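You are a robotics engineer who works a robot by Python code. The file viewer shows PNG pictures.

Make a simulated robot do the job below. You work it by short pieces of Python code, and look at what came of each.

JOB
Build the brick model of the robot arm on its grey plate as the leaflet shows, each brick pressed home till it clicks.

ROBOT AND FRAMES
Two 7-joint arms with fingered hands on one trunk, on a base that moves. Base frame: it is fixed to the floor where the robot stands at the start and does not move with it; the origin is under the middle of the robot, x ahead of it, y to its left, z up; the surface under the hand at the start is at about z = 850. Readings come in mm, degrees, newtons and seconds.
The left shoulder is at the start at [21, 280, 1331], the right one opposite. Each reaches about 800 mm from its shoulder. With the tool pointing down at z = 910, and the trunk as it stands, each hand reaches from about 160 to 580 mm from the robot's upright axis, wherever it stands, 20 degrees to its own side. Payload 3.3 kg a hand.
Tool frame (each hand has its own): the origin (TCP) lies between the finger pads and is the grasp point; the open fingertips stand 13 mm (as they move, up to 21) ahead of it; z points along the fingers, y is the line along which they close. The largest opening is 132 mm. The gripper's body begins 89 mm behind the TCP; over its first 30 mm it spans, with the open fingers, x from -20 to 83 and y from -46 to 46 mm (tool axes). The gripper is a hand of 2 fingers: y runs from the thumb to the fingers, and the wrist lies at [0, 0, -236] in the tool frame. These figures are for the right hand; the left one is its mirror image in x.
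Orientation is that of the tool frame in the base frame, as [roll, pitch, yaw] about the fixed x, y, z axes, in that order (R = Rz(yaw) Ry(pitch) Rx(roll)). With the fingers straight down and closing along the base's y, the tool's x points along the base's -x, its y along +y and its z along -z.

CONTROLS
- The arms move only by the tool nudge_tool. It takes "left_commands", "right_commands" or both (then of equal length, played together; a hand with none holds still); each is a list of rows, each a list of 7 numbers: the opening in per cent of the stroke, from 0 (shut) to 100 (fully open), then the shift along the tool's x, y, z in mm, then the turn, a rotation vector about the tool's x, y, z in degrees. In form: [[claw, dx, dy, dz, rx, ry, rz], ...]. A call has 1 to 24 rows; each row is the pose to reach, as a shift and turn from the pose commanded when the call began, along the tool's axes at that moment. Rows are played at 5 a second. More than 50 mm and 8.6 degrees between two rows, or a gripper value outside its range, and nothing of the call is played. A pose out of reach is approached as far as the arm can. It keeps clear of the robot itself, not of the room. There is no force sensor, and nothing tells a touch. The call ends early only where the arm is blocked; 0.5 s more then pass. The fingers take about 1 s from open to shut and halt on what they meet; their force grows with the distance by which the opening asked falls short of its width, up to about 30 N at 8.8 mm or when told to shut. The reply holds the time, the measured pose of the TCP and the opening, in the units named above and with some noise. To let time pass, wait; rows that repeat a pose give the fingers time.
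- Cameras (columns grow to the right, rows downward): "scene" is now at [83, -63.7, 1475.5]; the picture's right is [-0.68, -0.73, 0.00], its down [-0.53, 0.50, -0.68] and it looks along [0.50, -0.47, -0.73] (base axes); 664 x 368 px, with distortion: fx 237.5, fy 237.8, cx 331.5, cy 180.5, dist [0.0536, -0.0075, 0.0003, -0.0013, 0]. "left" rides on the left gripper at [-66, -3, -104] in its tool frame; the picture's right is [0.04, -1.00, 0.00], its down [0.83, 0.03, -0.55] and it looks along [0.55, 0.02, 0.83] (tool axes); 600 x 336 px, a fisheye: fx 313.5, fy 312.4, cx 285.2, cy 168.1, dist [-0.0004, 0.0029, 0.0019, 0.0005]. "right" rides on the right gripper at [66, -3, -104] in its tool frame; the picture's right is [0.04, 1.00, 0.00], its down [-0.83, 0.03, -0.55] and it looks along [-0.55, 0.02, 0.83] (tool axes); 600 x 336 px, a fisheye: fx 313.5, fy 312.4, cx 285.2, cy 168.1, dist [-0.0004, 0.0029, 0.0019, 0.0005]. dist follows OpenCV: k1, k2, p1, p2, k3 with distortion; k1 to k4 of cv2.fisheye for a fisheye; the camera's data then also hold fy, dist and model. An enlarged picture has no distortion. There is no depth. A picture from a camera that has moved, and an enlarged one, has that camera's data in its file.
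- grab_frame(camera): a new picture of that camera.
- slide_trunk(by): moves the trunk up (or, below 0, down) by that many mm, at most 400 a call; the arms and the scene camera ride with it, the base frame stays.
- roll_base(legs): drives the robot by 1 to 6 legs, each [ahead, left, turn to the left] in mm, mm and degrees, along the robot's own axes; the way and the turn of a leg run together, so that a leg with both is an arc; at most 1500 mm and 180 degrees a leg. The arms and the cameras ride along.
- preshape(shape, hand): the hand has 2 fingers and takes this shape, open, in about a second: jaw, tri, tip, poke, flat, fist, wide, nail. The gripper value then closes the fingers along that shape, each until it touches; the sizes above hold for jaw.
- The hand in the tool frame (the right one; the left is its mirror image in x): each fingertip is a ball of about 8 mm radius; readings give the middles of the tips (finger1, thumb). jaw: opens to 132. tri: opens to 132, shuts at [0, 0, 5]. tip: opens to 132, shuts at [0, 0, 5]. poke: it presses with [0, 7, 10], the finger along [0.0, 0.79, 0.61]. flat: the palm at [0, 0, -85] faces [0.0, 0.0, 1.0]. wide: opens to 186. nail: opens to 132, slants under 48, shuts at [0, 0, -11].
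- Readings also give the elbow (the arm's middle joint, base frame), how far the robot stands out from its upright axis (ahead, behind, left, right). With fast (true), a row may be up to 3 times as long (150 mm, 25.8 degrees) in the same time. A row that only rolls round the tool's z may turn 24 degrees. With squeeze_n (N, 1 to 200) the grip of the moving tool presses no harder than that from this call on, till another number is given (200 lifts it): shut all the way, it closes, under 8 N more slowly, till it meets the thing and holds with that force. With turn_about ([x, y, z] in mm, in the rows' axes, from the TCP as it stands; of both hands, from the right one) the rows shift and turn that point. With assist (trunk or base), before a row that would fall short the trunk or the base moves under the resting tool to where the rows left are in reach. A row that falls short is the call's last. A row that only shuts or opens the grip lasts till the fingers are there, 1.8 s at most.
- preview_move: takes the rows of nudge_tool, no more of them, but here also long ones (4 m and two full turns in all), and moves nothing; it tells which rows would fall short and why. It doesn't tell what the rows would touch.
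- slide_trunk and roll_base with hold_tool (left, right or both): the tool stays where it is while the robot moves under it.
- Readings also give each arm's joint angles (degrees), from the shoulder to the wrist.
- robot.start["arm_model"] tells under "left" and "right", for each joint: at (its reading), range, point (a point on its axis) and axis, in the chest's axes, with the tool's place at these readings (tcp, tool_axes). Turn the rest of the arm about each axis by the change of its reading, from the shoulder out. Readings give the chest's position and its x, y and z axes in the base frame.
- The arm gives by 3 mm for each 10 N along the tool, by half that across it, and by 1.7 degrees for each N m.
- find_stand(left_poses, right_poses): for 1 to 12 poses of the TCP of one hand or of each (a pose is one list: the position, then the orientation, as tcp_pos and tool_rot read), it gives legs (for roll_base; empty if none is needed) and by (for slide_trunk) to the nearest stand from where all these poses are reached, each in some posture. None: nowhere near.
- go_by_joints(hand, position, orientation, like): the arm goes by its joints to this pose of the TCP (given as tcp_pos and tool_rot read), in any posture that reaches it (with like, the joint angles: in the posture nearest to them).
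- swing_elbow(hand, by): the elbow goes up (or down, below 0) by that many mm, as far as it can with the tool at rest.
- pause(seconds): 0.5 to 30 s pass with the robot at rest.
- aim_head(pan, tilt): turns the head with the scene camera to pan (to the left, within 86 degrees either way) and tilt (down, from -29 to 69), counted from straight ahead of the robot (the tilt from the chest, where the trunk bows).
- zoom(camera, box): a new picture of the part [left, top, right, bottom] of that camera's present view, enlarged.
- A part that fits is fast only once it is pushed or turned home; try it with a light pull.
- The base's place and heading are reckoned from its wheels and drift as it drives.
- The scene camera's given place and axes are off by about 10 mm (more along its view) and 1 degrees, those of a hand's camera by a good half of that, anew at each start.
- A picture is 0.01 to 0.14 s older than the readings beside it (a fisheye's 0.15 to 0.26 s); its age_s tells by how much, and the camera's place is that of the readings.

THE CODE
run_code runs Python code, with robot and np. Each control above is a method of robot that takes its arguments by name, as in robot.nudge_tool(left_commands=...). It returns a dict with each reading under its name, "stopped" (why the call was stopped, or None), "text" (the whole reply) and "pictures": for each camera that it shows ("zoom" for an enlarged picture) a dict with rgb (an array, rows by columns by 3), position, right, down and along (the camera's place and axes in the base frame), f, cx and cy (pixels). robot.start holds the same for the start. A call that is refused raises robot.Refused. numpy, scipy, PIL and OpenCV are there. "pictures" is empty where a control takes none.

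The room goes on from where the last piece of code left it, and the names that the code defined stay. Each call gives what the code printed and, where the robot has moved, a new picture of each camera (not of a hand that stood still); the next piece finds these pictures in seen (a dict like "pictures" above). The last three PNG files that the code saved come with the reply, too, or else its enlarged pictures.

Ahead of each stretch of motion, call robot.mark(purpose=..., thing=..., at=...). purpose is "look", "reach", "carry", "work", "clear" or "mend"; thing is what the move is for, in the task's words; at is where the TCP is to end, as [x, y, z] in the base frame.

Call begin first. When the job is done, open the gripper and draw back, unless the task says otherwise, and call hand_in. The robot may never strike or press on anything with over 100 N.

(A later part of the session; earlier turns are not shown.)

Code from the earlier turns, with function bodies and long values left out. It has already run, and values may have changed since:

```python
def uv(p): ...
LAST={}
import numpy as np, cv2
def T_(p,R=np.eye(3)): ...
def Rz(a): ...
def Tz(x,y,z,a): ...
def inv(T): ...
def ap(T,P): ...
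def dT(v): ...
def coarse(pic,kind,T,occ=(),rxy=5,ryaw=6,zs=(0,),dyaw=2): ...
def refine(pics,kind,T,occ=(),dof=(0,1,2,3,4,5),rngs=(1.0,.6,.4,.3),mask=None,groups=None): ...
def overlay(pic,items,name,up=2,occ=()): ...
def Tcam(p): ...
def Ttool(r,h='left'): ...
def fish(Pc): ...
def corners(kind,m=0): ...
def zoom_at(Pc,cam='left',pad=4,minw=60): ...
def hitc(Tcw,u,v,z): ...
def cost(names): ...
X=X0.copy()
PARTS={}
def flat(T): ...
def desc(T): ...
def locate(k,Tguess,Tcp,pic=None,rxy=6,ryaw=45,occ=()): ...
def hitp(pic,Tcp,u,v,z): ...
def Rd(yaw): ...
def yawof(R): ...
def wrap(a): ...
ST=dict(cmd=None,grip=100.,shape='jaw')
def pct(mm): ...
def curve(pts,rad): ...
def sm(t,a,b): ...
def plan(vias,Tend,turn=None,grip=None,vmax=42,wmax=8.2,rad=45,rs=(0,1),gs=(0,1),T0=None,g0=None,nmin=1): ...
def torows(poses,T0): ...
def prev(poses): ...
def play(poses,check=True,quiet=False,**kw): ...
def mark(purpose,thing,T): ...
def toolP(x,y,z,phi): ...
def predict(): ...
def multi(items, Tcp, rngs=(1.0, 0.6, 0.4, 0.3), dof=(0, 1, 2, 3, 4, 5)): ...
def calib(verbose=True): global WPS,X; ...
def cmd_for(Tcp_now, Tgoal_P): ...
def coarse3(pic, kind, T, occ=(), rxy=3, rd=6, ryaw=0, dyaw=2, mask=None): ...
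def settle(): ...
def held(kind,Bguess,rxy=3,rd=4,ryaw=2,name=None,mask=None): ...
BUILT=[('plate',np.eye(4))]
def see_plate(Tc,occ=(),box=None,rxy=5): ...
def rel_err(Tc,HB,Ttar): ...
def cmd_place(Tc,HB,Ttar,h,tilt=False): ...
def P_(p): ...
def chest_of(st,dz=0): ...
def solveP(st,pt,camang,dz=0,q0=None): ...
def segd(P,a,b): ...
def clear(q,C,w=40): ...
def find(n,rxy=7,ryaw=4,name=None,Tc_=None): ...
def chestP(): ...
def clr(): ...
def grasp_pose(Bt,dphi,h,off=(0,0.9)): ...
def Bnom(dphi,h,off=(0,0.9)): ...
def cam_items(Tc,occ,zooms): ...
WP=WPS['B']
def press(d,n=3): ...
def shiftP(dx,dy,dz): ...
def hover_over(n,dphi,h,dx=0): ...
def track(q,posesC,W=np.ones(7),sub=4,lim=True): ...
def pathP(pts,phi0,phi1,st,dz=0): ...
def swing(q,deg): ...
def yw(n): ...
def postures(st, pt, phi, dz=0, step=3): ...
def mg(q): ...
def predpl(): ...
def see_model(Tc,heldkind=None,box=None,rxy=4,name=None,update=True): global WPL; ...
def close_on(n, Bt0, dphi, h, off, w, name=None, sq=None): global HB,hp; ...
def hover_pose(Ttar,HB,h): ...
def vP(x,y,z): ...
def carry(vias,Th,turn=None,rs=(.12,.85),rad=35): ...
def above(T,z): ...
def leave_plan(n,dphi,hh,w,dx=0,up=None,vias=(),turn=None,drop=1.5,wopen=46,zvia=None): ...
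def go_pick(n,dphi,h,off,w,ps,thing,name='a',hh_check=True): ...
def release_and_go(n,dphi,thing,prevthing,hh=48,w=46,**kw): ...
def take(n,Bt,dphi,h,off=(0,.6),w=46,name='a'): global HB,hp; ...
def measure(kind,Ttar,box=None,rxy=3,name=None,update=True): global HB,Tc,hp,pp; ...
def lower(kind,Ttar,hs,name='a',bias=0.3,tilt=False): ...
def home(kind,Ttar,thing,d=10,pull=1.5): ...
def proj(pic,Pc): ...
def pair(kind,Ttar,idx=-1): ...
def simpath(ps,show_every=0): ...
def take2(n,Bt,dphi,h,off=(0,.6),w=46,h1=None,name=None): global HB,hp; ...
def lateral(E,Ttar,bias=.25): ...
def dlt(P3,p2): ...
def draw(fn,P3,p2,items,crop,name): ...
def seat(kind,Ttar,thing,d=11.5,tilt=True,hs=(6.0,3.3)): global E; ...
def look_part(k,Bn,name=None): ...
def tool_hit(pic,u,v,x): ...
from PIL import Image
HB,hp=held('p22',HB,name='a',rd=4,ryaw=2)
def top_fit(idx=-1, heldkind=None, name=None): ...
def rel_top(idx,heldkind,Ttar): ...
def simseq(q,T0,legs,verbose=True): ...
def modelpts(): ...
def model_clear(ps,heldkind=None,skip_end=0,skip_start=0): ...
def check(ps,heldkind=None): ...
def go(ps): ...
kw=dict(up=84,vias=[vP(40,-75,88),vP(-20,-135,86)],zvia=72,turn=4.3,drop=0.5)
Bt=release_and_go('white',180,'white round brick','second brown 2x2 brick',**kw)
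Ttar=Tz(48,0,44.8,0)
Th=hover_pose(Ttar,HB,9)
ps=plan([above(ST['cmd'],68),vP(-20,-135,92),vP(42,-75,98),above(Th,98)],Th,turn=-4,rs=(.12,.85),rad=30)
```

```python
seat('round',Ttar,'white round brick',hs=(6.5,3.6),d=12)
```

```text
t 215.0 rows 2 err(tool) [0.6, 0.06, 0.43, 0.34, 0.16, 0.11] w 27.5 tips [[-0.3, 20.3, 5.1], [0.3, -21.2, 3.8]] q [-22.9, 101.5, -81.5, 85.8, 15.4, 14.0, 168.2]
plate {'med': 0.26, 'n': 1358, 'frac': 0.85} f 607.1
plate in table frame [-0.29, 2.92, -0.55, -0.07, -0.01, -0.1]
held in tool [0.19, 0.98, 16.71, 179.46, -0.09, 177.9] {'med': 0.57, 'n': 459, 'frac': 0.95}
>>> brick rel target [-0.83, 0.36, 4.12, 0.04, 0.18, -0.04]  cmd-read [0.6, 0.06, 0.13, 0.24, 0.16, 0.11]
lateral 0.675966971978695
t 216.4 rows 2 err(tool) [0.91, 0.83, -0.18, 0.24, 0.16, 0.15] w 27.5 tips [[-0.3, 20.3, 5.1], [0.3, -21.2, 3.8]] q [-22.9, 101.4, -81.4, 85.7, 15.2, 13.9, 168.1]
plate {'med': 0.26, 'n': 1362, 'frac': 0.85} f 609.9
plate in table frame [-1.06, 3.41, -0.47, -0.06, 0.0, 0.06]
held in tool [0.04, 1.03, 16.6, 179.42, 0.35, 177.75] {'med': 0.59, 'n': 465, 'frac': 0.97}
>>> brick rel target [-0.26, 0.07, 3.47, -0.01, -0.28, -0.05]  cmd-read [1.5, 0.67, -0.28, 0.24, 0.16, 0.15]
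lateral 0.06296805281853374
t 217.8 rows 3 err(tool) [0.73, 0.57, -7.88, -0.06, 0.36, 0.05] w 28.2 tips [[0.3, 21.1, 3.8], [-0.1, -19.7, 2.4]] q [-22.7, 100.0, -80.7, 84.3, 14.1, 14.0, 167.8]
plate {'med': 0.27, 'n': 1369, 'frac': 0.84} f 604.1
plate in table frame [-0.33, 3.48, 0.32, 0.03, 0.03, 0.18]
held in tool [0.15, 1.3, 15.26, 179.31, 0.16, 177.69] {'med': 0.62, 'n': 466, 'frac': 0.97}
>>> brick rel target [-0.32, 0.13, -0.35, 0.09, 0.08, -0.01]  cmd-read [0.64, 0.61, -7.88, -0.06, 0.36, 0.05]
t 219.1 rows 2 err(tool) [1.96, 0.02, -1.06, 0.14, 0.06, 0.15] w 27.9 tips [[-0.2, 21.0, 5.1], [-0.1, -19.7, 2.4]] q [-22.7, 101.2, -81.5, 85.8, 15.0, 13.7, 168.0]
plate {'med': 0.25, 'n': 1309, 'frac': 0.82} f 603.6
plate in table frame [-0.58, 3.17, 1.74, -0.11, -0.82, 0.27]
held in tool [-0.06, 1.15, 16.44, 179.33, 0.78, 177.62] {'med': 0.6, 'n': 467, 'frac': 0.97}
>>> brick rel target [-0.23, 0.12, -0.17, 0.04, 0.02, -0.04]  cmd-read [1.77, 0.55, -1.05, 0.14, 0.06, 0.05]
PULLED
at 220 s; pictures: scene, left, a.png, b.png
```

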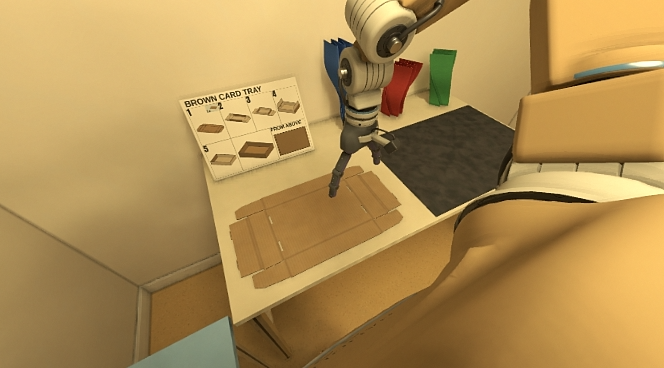

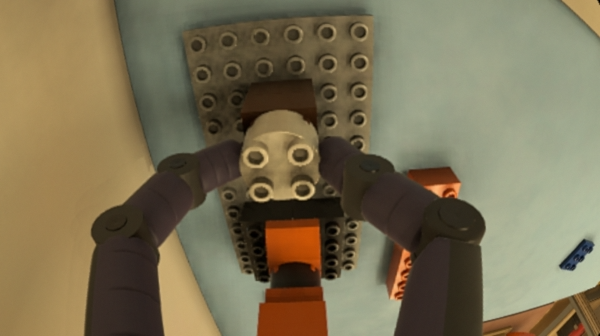

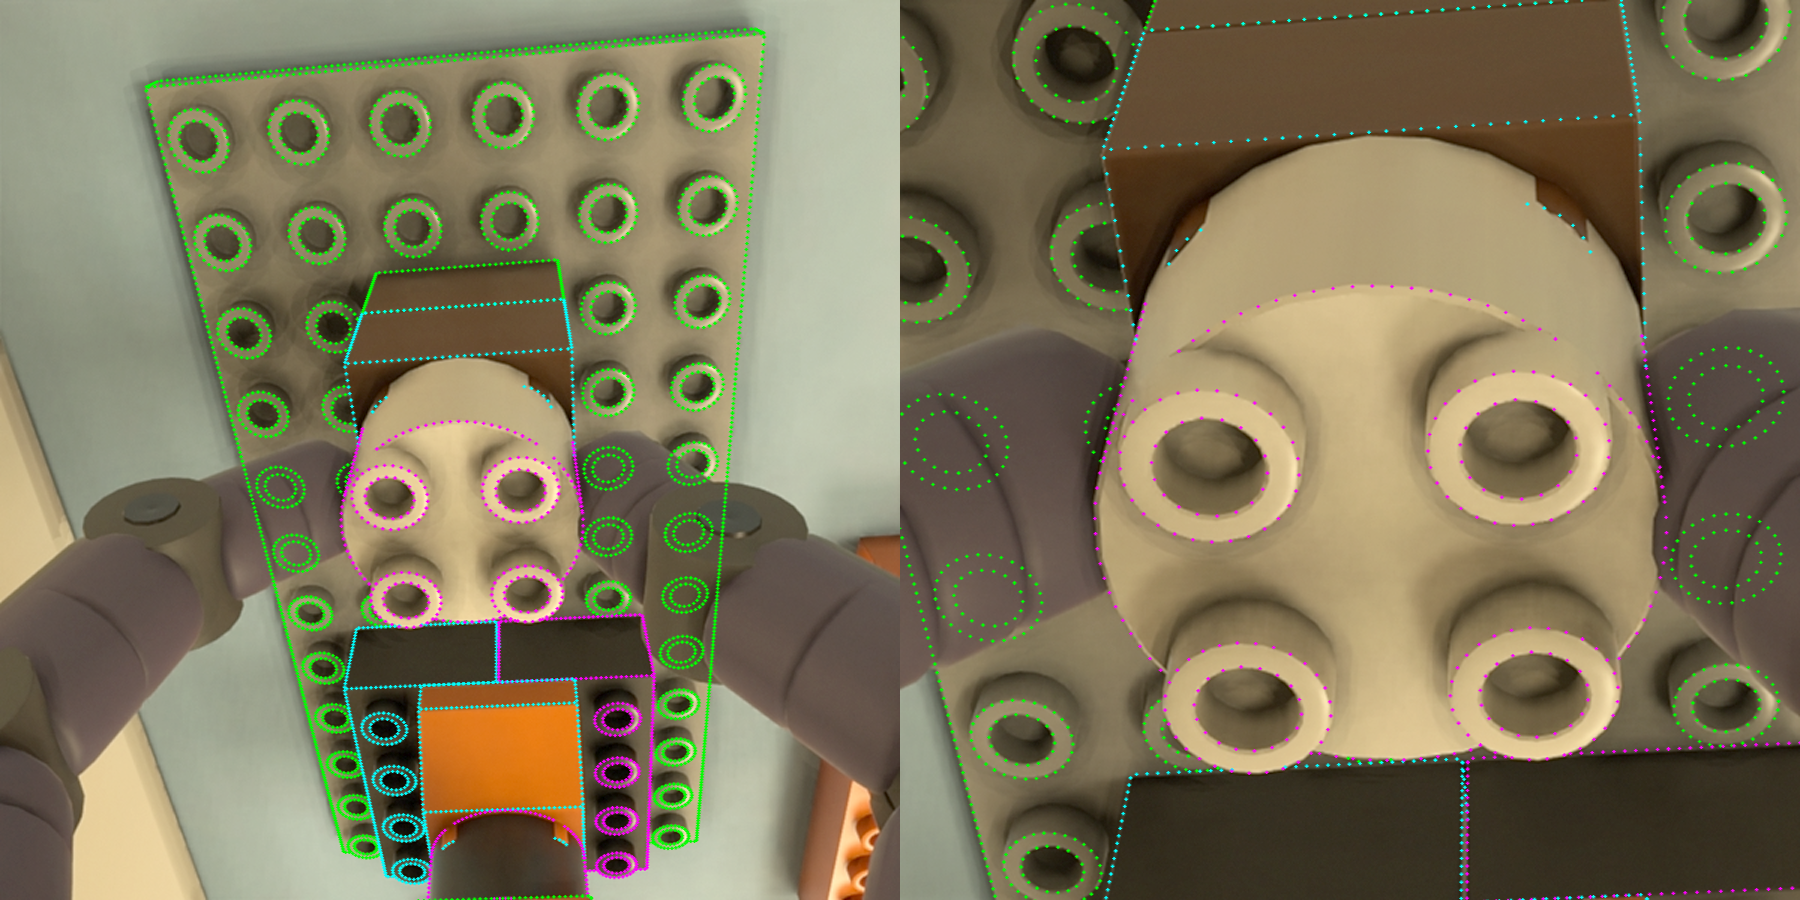

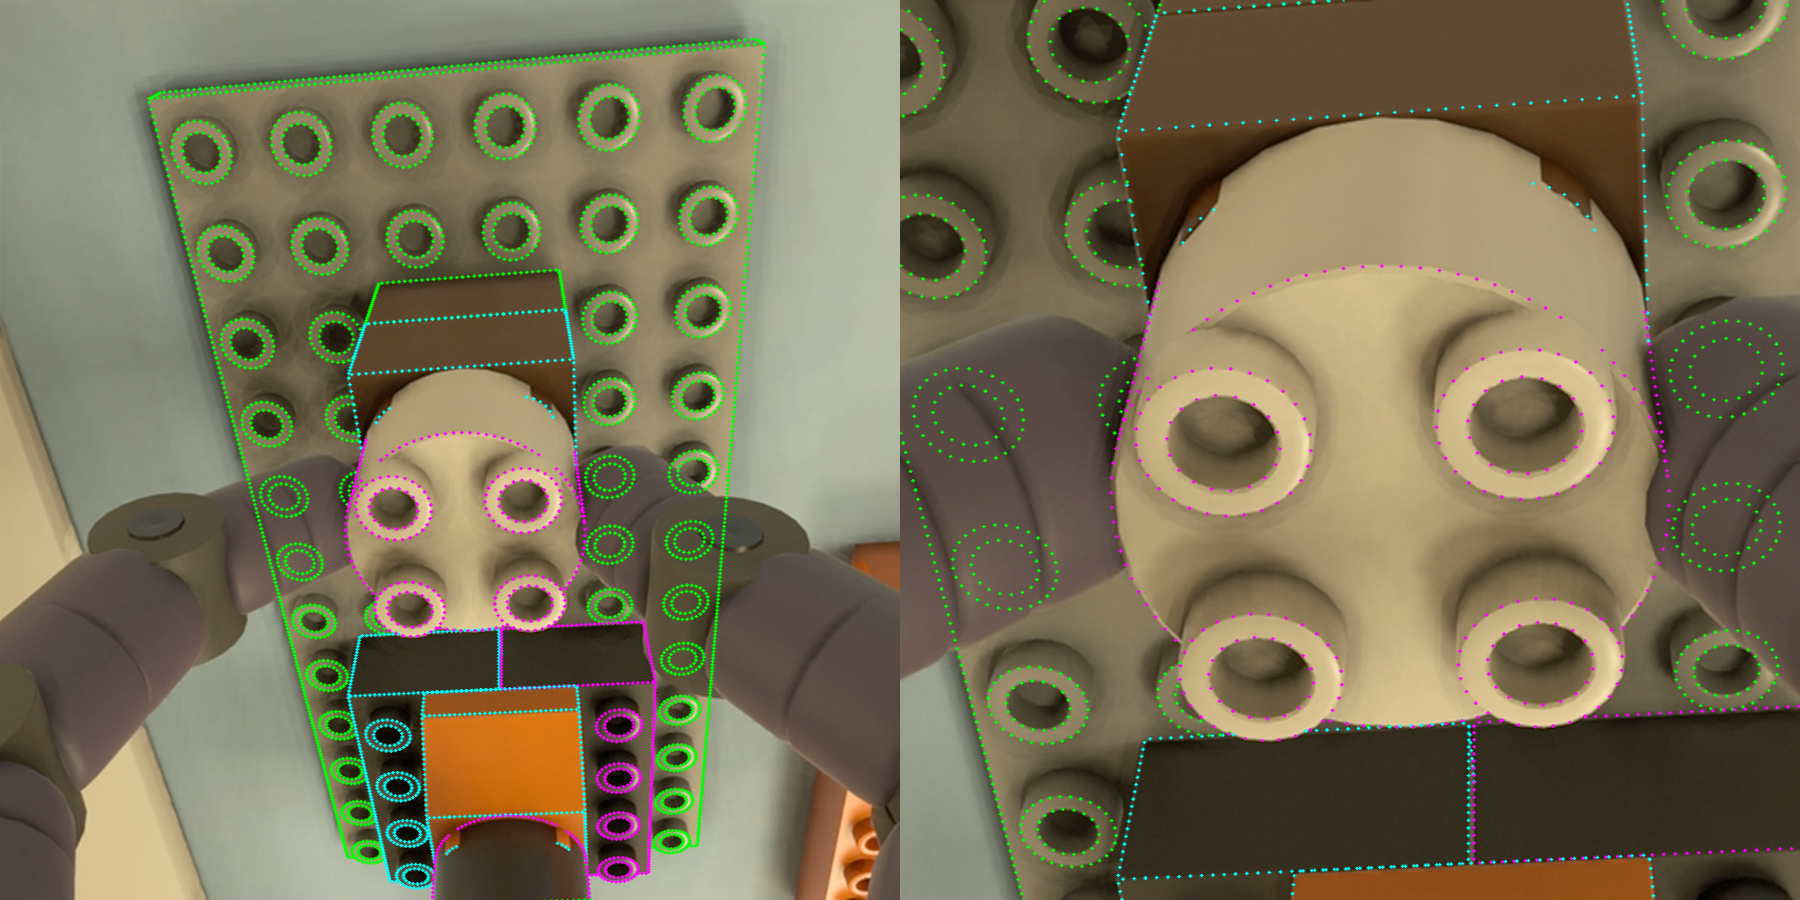

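```python
BUILT.append(('round',Ttar.copy()))
T0=shiftP(0,0,-1.5)
mark('clear','white round brick',T_([0,0,38])@T0)
play([(0,T0),(pct(46),T0),(pct(55),T_([0,0,18])@T0),(pct(70),T_([0,0,40])@T0)],check=False)
r=robot.preshape(shape='nail',hand='left'); LAST.update({k:v for k,v in r.items() if k!='pictures'}); ST['grip']=100; ST['shape']='nail'
print(LAST['left_grip_width'],LAST['left_fingertips'])
Th=hover_over('blue',180,24,dx=8)
ps=plan([vP(46,-75,106),vP(-30,-140,98),above(Th,60)],Th,turn=-20,grip=pct(42),gs=(0,.45),rs=(.15,.85),rad=30); check(ps); print(desc(inv(WP)@Th))
```

```text
t 221.5 rows 4 err(tool) [-0.64, 0.13, -0.55, 0.14, 0.16, 0.15] w 68.4 tips [[-0.6, 41.8, 4.9], [-0.1, -43.3, 4.0]] q [-22.4, 108.1, -85.5, 91.4, 18.9, 14.6, 169.1]
129.0 [[-0.3, 73.4, 6.3], [-0.3, -74.9, 5.2]]
rows 13 end q [-42, 53, -115, 92, 74, -27, 114] maxerr 0.0 | leaflet cam 45 |  wall f1 51 | every row is in reach
model clearance: f1b 33, f1b 20, f1b 26, f1 38, f1 56, f1 90, f1 124, f1 159, f1 193, f1 225, f1 256, f1 264, f1 262
[-136.57, -350.2, 24.0, 180.0, 0.0, 157.69]
at 222 s; pictures: scene, left
```

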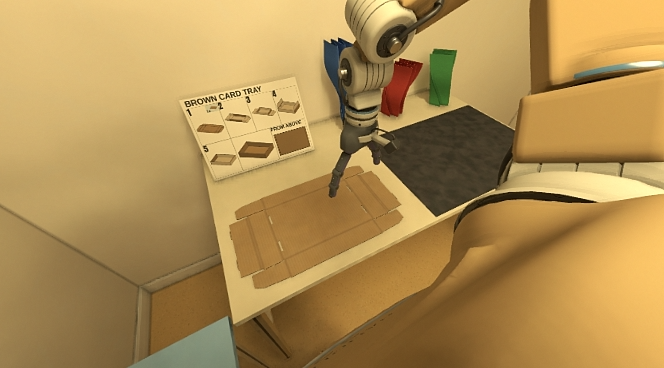

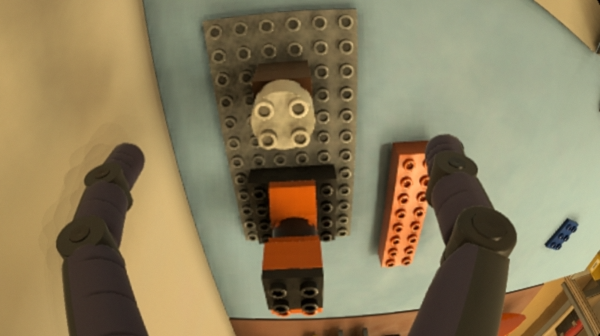

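```python
mark('reach','blue 2x3 plate',hover_over('blue',180,-4,dx=8)); play(ps); settle(); clr()
T,pic=find('blue',rxy=5,ryaw=4,name='b'); Bt=X@T; print('in tool',desc(Bt))
```

```text
t 225.5 rows 13 err(tool) [-0.95, -1.63, -1.18, 0.0, -0.2, -0.17] w 39.1 tips [[0.4, 29.6, -12.0], [-0.2, -29.0, -10.8]] q [-46.2, 53.7, -109.0, 91.4, 72.1, -24.4, 112.9]
leaflet upper 145, wall upper 239 elbow [ -24. -198.  394.]
blue [-144.32, -343.26, -0.55, 0.0, 0.0, -22.75] moved [-0.7  3.1 -0.5] {'med': 0.45, 'n': 681, 'frac': 1.0}
in tool [10.93, 4.85, 25.51, 180.0, -0.1, -179.39]
at 226 s; pictures: scene, left, b.png
```

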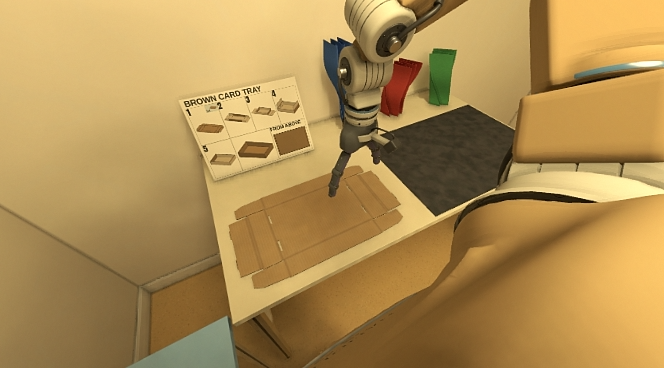

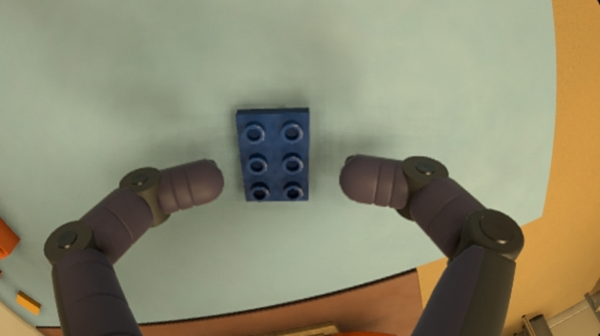

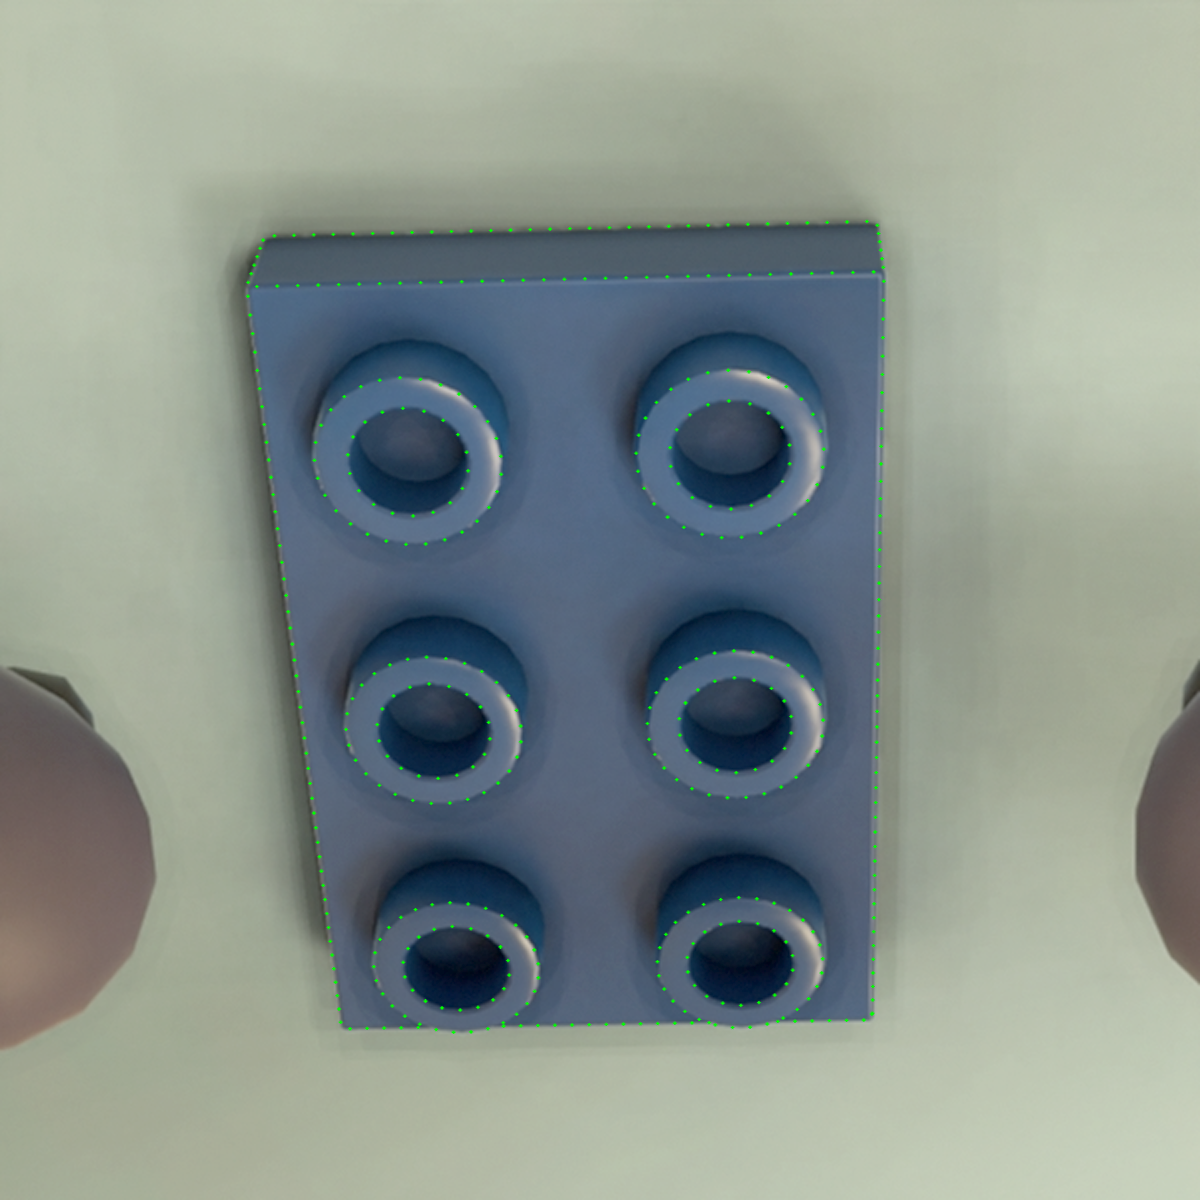

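```python
off=(7.5,-0.2)
play([(ST['grip'],grasp_pose(Bt,180,h,off)) for h in (16,7,-1)],check=False); settle()
Bt=look_part('p23',Bnom(180,-1,off))
Tg=grasp_pose(Bt,180,-4.4,off); print(desc(inv(ST['cmd'])@Tg))
assert np.linalg.norm((inv(ST['cmd'])@Tg)[:2,3])<4
play([(ST['grip'],Tg),(ST['grip'],Tg)],check=False)
play([(0,Tg),(0,Tg)],check=False,squeeze_n=6); settle()
HB,hp=held('p23',Bnom(180,-3.5,off),name='a'); print(LAST['left_fingertips'])
```

```text
t 227.5 rows 3 err(tool) [0.28, 0.08, -0.99, 0.0, 0.0, -0.08] w 39.1 tips [[0.4, 29.6, -12.0], [-0.2, -29.0, -10.8]] q [-44.1, 52.5, -107.1, 85.7, 66.1, -24.1, 117.9]
in tool [6.24, -1.04, -1.46, 180.0, 0.0, 179.83] {'med': 0.48, 'n': 669, 'frac': 0.99}
[-1.26, -0.82, 2.94, 0.0, 0.0, -0.17]
t 228.5 rows 2 err(tool) [-0.18, -0.2, -2.03, -0.0, 0.1, 0.09] w 39.6 tips [[0.4, 29.6, -12.0], [-0.2, -29.0, -10.8]] q [-43.9, 52.2, -107.0, 85.6, 65.8, -24.4, 117.9]
t 229.4 rows 2 err(tool) [-0.82, -0.12, -1.63, 0.1, 0.0, 0.09] w 30.5 tips [[-0.8, 21.4, -11.5], [1.1, -24.3, -11.9]] q [-43.8, 52.2, -107.0, 85.7, 65.7, -24.4, 117.9]
held in tool [8.7, 0.06, -3.81, -179.78, -0.29, 178.93] {'med': 0.46, 'n': 653, 'frac': 0.97}
[[-0.3, 19.4, -11.5], [-0.5, -22.8, -12.5]]
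at 230 s; pictures: scene, left, a.png
```

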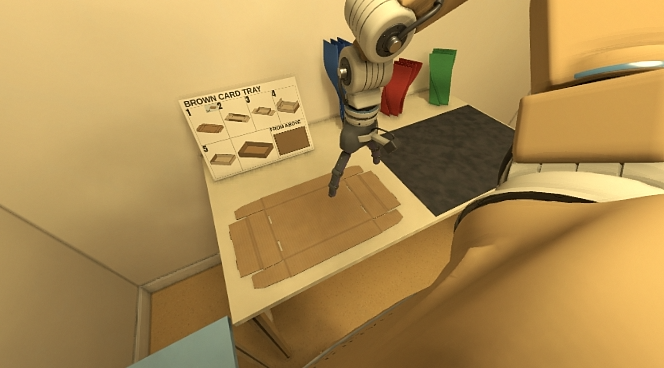

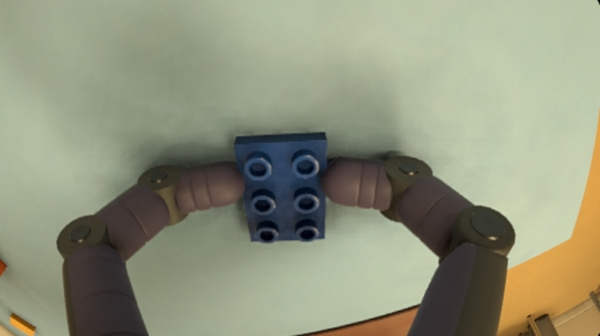

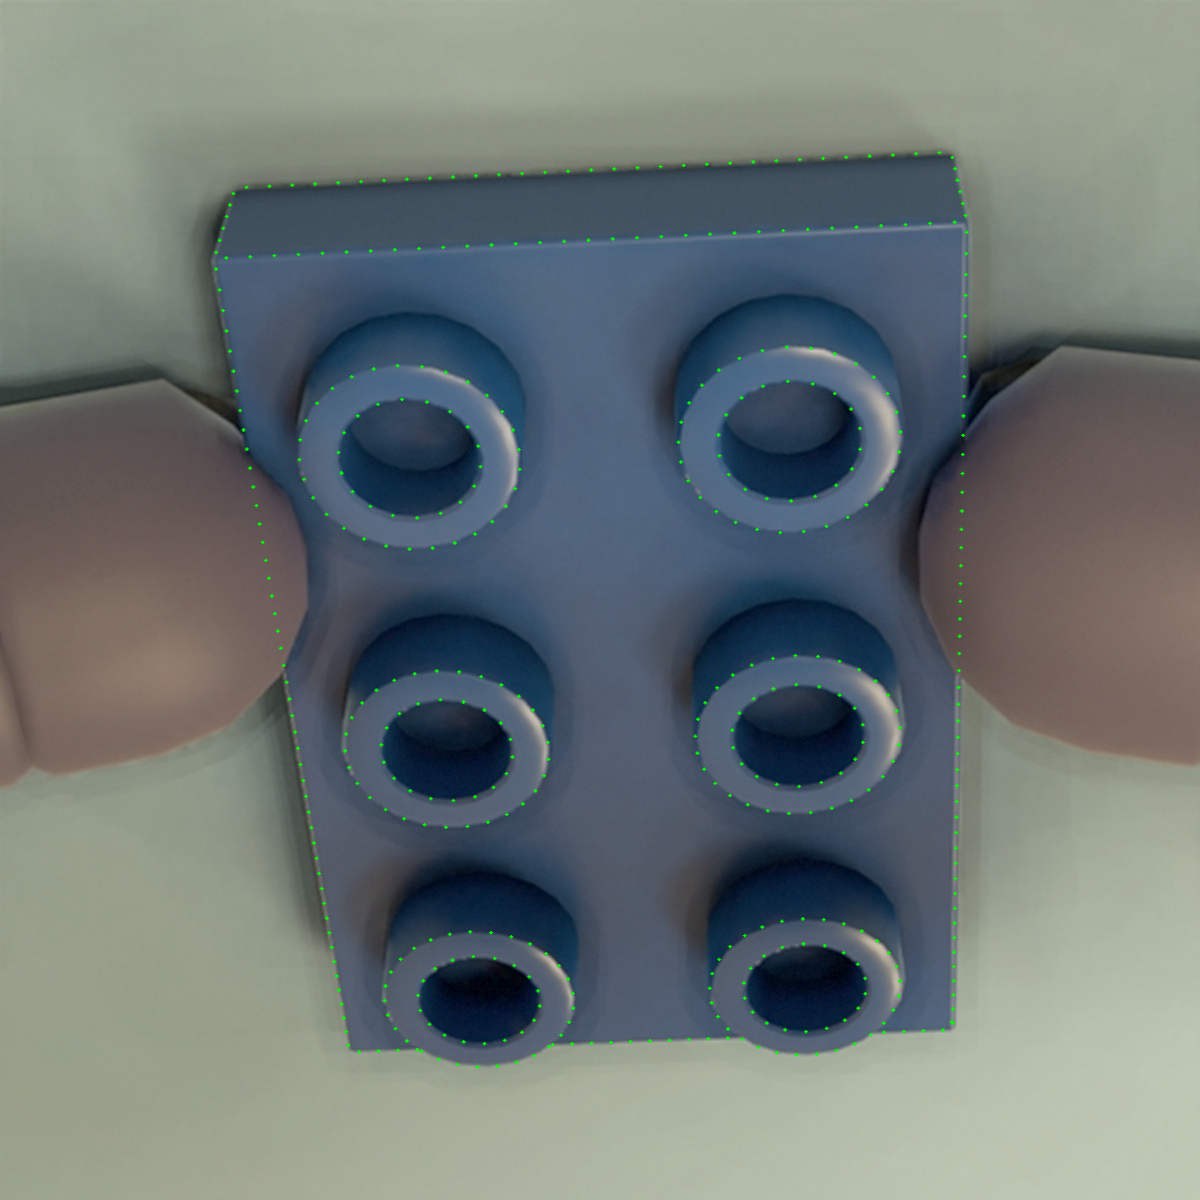

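```python
Ttar=Tz(40,0,64,0)
mark('carry','blue 2x3 plate',hover_pose(Ttar,HB,9))
T0=ST['cmd'].copy()
play([(0,T_([0,0,z])@T0) for z in (6,14,22)],check=False); settle()
print({k:v for k,v in LAST.items() if k in('left_grip_width','left_fingertips')})
HB,hp=held('p23',T_([0,0,3.5])@HB,name='a',rd=6,ryaw=4)
Th=hover_pose(Ttar,HB,10); print(desc(inv(WP)@Th))
ps=plan([above(ST['cmd'],50),vP(-25,-140,90),vP(46,-80,94),above(Th,92)],Th,turn=21,rs=(.12,.8),rad=25,vmax=34); check(ps,'p23')
```

```text
t 231.0 rows 3 err(tool) [-0.75, -0.05, -0.63, 0.1, 0.0, 0.09] w 27.7 tips [[-0.3, 19.4, -11.5], [0.3, -22.5, -11.9]] q [-45.8, 54.1, -107.6, 90.0, 69.5, -24.0, 114.3]
{'left_grip_width': 27.7, 'left_fingertips': [[-0.3, 19.4, -11.5], [0.3, -22.5, -11.9]]}
held in tool [8.85, -0.03, -0.93, -179.53, 0.04, -179.94] {'med': 0.38, 'n': 642, 'frac': 0.95}
[48.51, 3.68, 73.07, -180.0, 0.0, -179.75]
rows 16 end q [-24, 103, -80, 87, 15, 15, 171] maxerr 0.0 | leaflet cam 47 |  wall f1 33 | every row is in reach
model clearance: f1 259, f1 251, f1 225, f1 199, f1 174, f1 148, f1 120, f1 93, f1 66, f1 47, f1 42, f1b 35, f1b 12, f1b 8, f1b 1, f2b -2
at 231 s; pictures: scene, left, a.png
```

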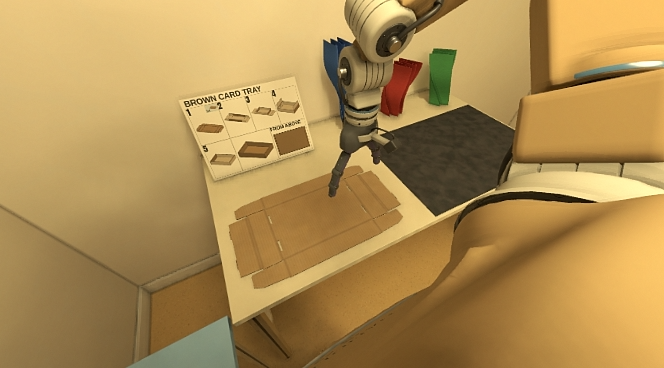

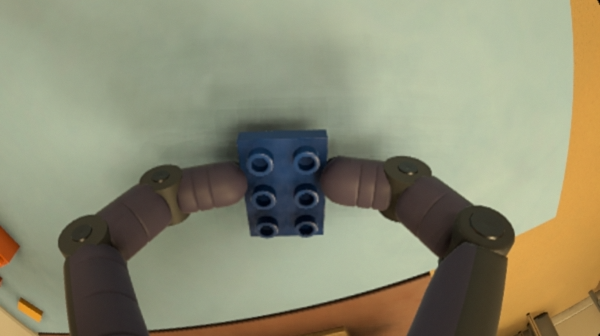

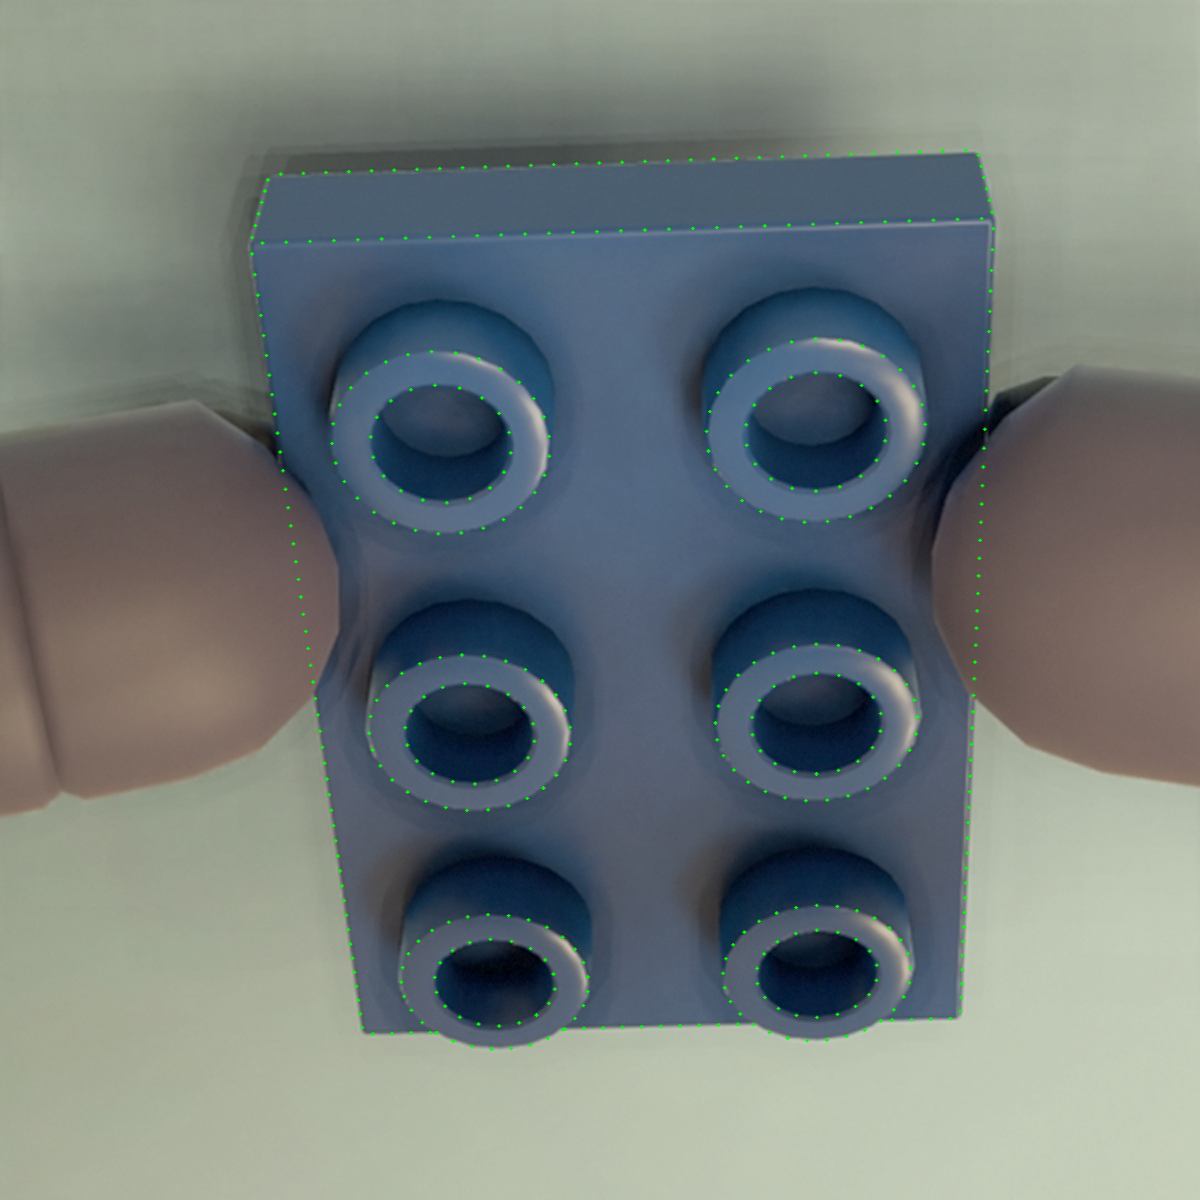

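```python
PARTS.pop('blue'); go(ps)
E=measure('p23',Ttar,name='a',rxy=5)
```

```text
t 235.8 rows 16 err(tool) [-0.6, 0.74, -1.51, 0.2, 0.0, 0.08] w 0.1 tips [[-0.1, 3.7, -11.8], [-0.4, -8.3, -12.0]] q [-24.2, 103.4, -81.4, 86.3, 16.5, 15.8, 171.3]
leaflet hand 120, wall f1 32 elbow [118. -84. 555.]
plate {'med': 0.25, 'n': 1324, 'frac': 0.86} f 648.8
plate in table frame [1.83, 3.15, -0.26, 0.02, -0.11, 0.25]
held in tool [8.2, 1.81, -0.13, -178.34, 2.77, 179.84] {'med': 0.76, 'n': 223, 'frac': 0.33}
>>> brick rel target [-0.97, 2.6, 11.09, 1.45, -2.66, 0.09]  cmd-read [-0.4, 0.43, -1.71, 0.2, 0.0, 0.08]
at 237 s; pictures: scene, left, a.png
```

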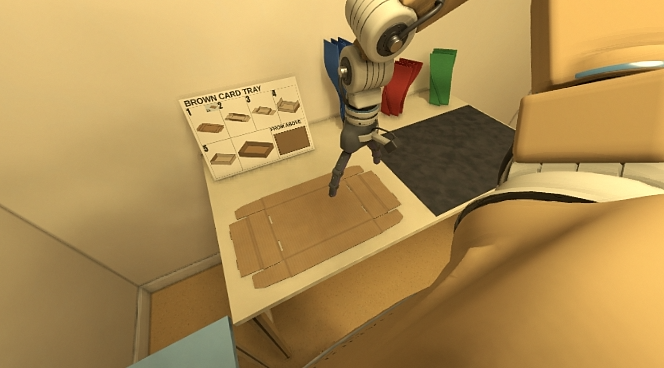

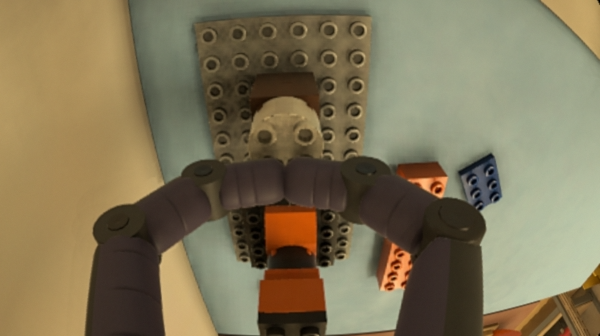

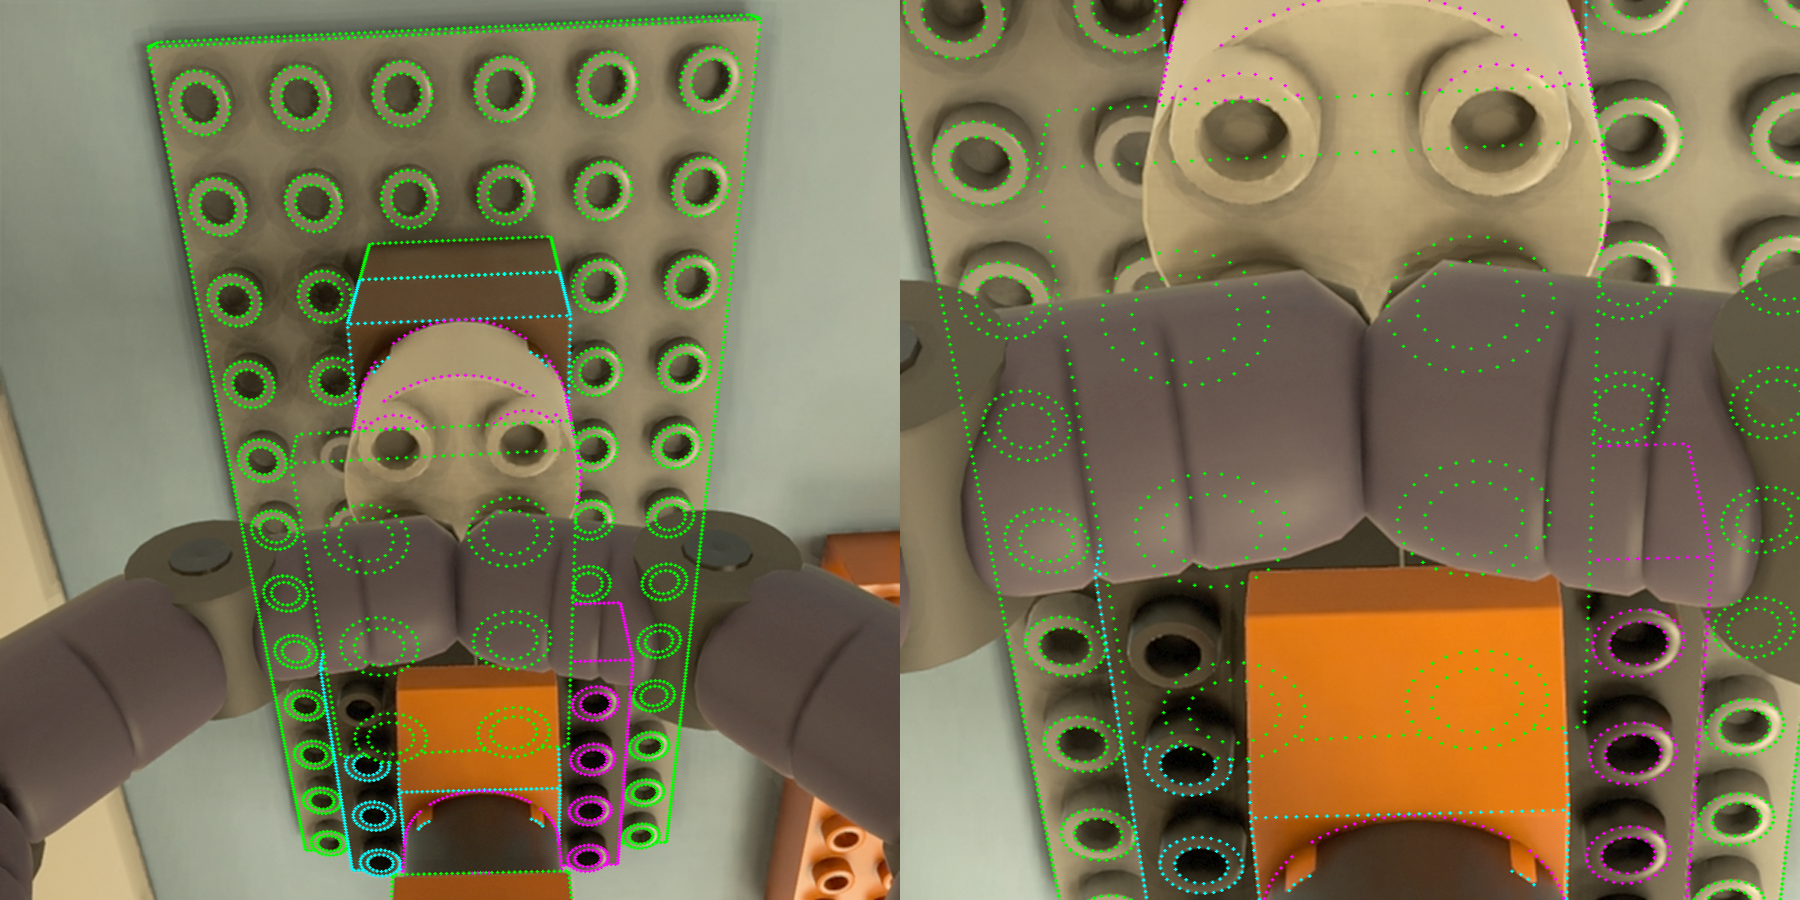

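```python
pic=robot.zoom(camera='left',box=[440,135,520,225])['pictures']['zoom']; Image.fromarray(pic['rgb']).save('c.png')
Tcp=predict()
def ray_plane(u,v,z,Tcp):
    # pixel of the wide picture -> P frame at height z (search)
    from scipy.optimize import least_squares
    f=lambda p: (fish(ap(Tcp,np.array([[p[0],p[1],z]])))[0]-[u,v])
    return least_squares(f,[0,-100]).x
c=ray_plane(481,183,6.4,Tcp); a=ray_plane(484,166,6.4,Tcp); print(c,[ray_plane(u,v,6.4,Tcp).round() for u,v in ((462,172),(494,158),(502,195),(472,210))])
PARTS['blue']=('p23',Tz(c[0],c[1],0,0))
best=None
k='p23'
T=coarse(pic,k,Tcp@PARTS['blue'][1],rxy=9,ryaw=40,dyaw=3); T=coarse3(pic,k,T,rxy=1.5,rd=4.5); T,info=refine(pic,k,T,dof=(0,1,2,5)); Tp=inv(Tcp)@T; print(desc(Tp),info); overlay(pic,[(k,T)],'a')
T2,_=find('o28',rxy=6,name='b')
```

```text
[ -17.49579615 -145.84634408] [array([  -6., -124.]), array([   5., -150.]), array([ -32., -174.]), array([ -45., -147.])]
[-23.37, -151.31, -1.64, 0.0, 0.0, 31.39] {'med': 0.27, 'n': 691, 'frac': 0.93}
o28 [-65.74, -90.97, -0.97, 0.0, 0.0, 1.52] moved [-0.3  4.2 -1. ] {'med': 0.27, 'n': 946, 'frac': 0.52}
at 237 s; pictures: c.png, a.png, b.png
```

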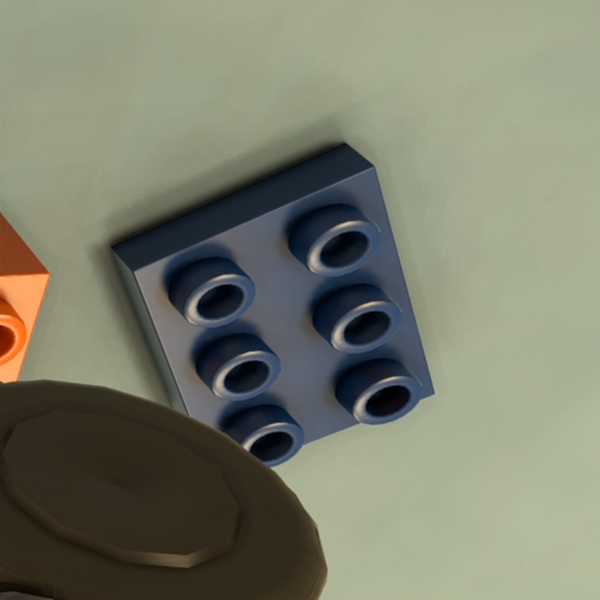

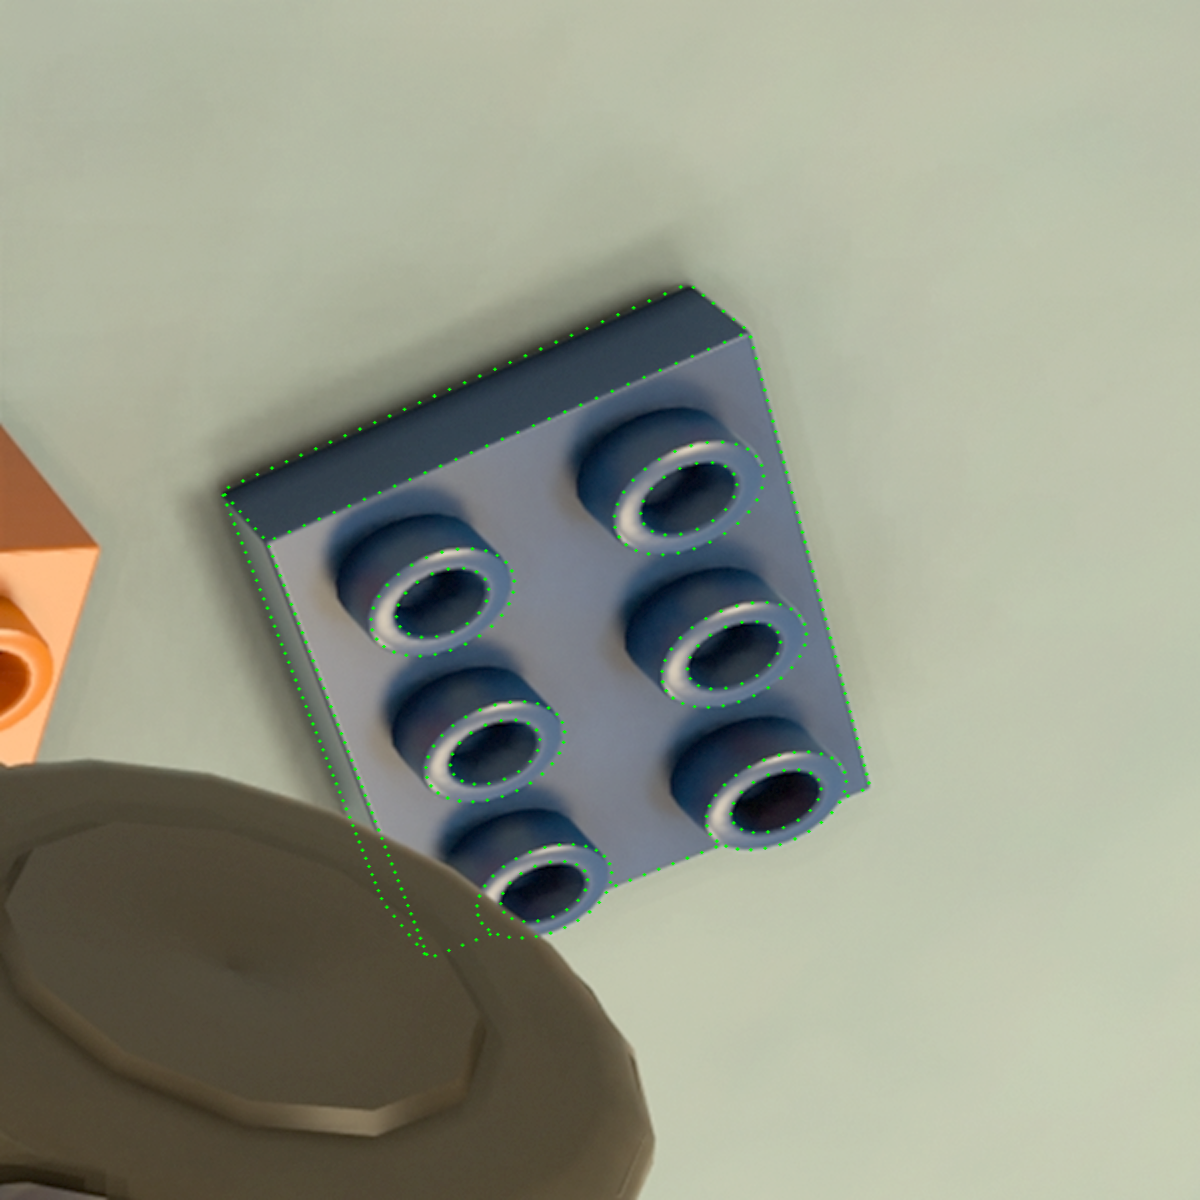

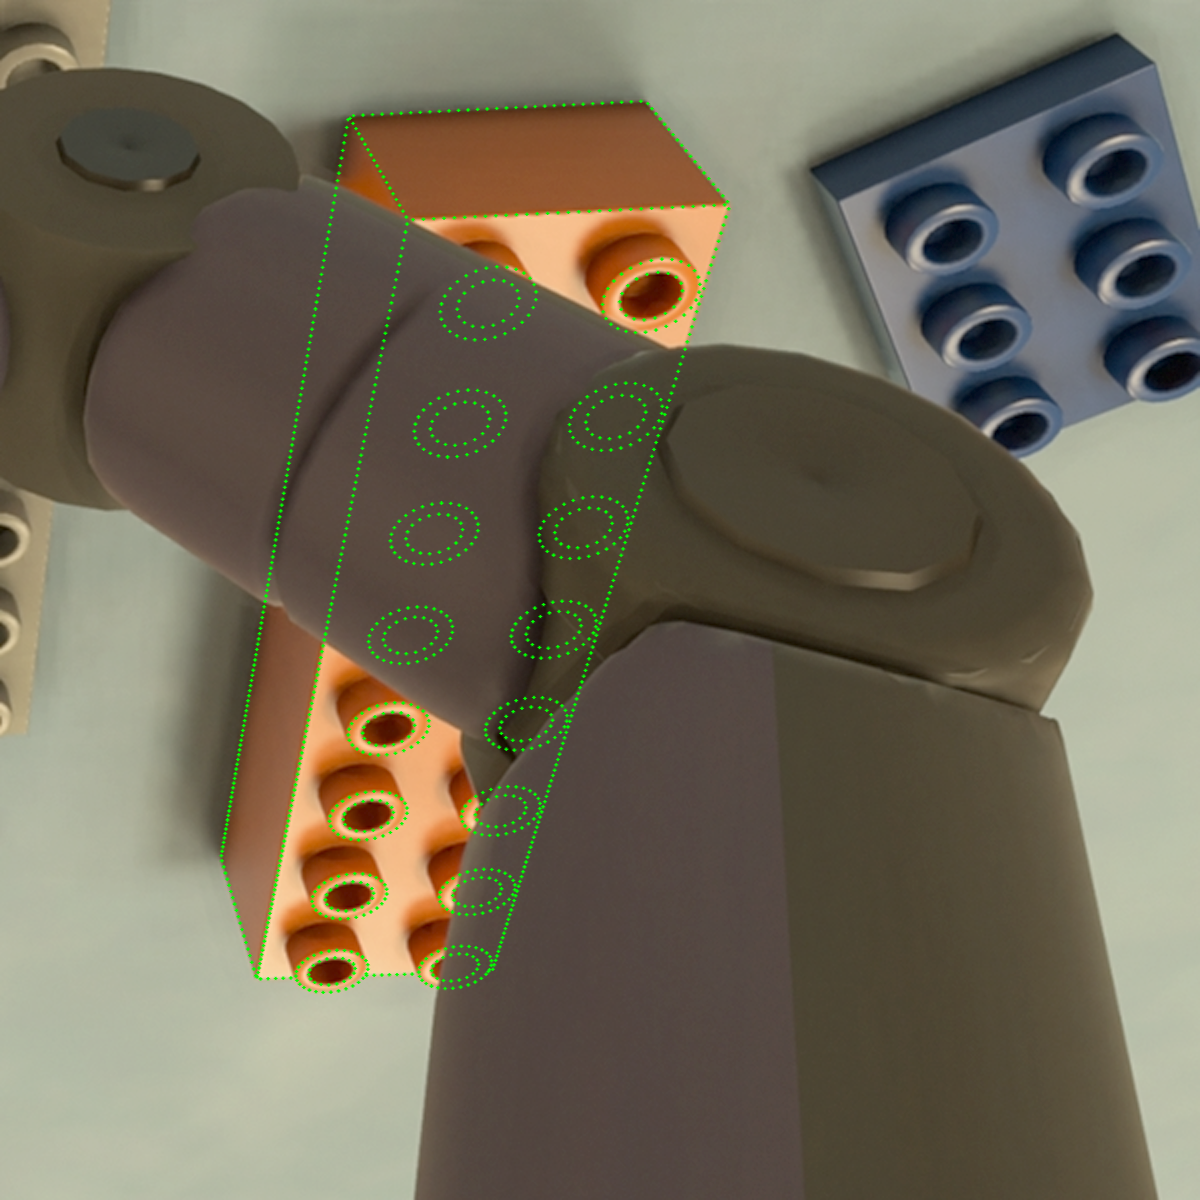

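```python
PARTS['blue']=('p23',Tz(-23.4,-151.3,0,31.4)); PARTS['o28']=('b28',Tz(-65.7,-91,0,1.5))
Th=hover_over('blue',0,22,dx=-9.5); Th=T_(WP[:3,:3]@Rz(31.4)@np.array([0,-2.5,0]))@Th
ps=plan([above(ST['cmd'],98),vP(46,-90,98),above(Th,62)],Th,turn=-148,grip=pct(40),gs=(.1,.5),rs=(.2,.95),rad=25); check(ps); print(desc(inv(WP)@Th))
```

```text
rows 25 end q [-38, 88, -88, 102, 37, -11, 8] maxerr 0.0 | leaflet cam 23 |  wall f1 33 | every row is in reach
model clearance: f1b -5, f2b 2, f2b 10, f1b 13, f1b 14, f1b 15, f1b 19, f1b 25, f1b 34, f1b 43, f1b 52, f1b 61, f1b 71, f1b 80, f1b 90, f2b 96, f2b 98, f2b 99, f2 99, f2 99, f2 97, f2 89, f2 80, f2 75, f2 74
[-30.68, -157.62, 22.0, 180.0, 0.0, 31.4]
at 237 s; pictures: scene
```

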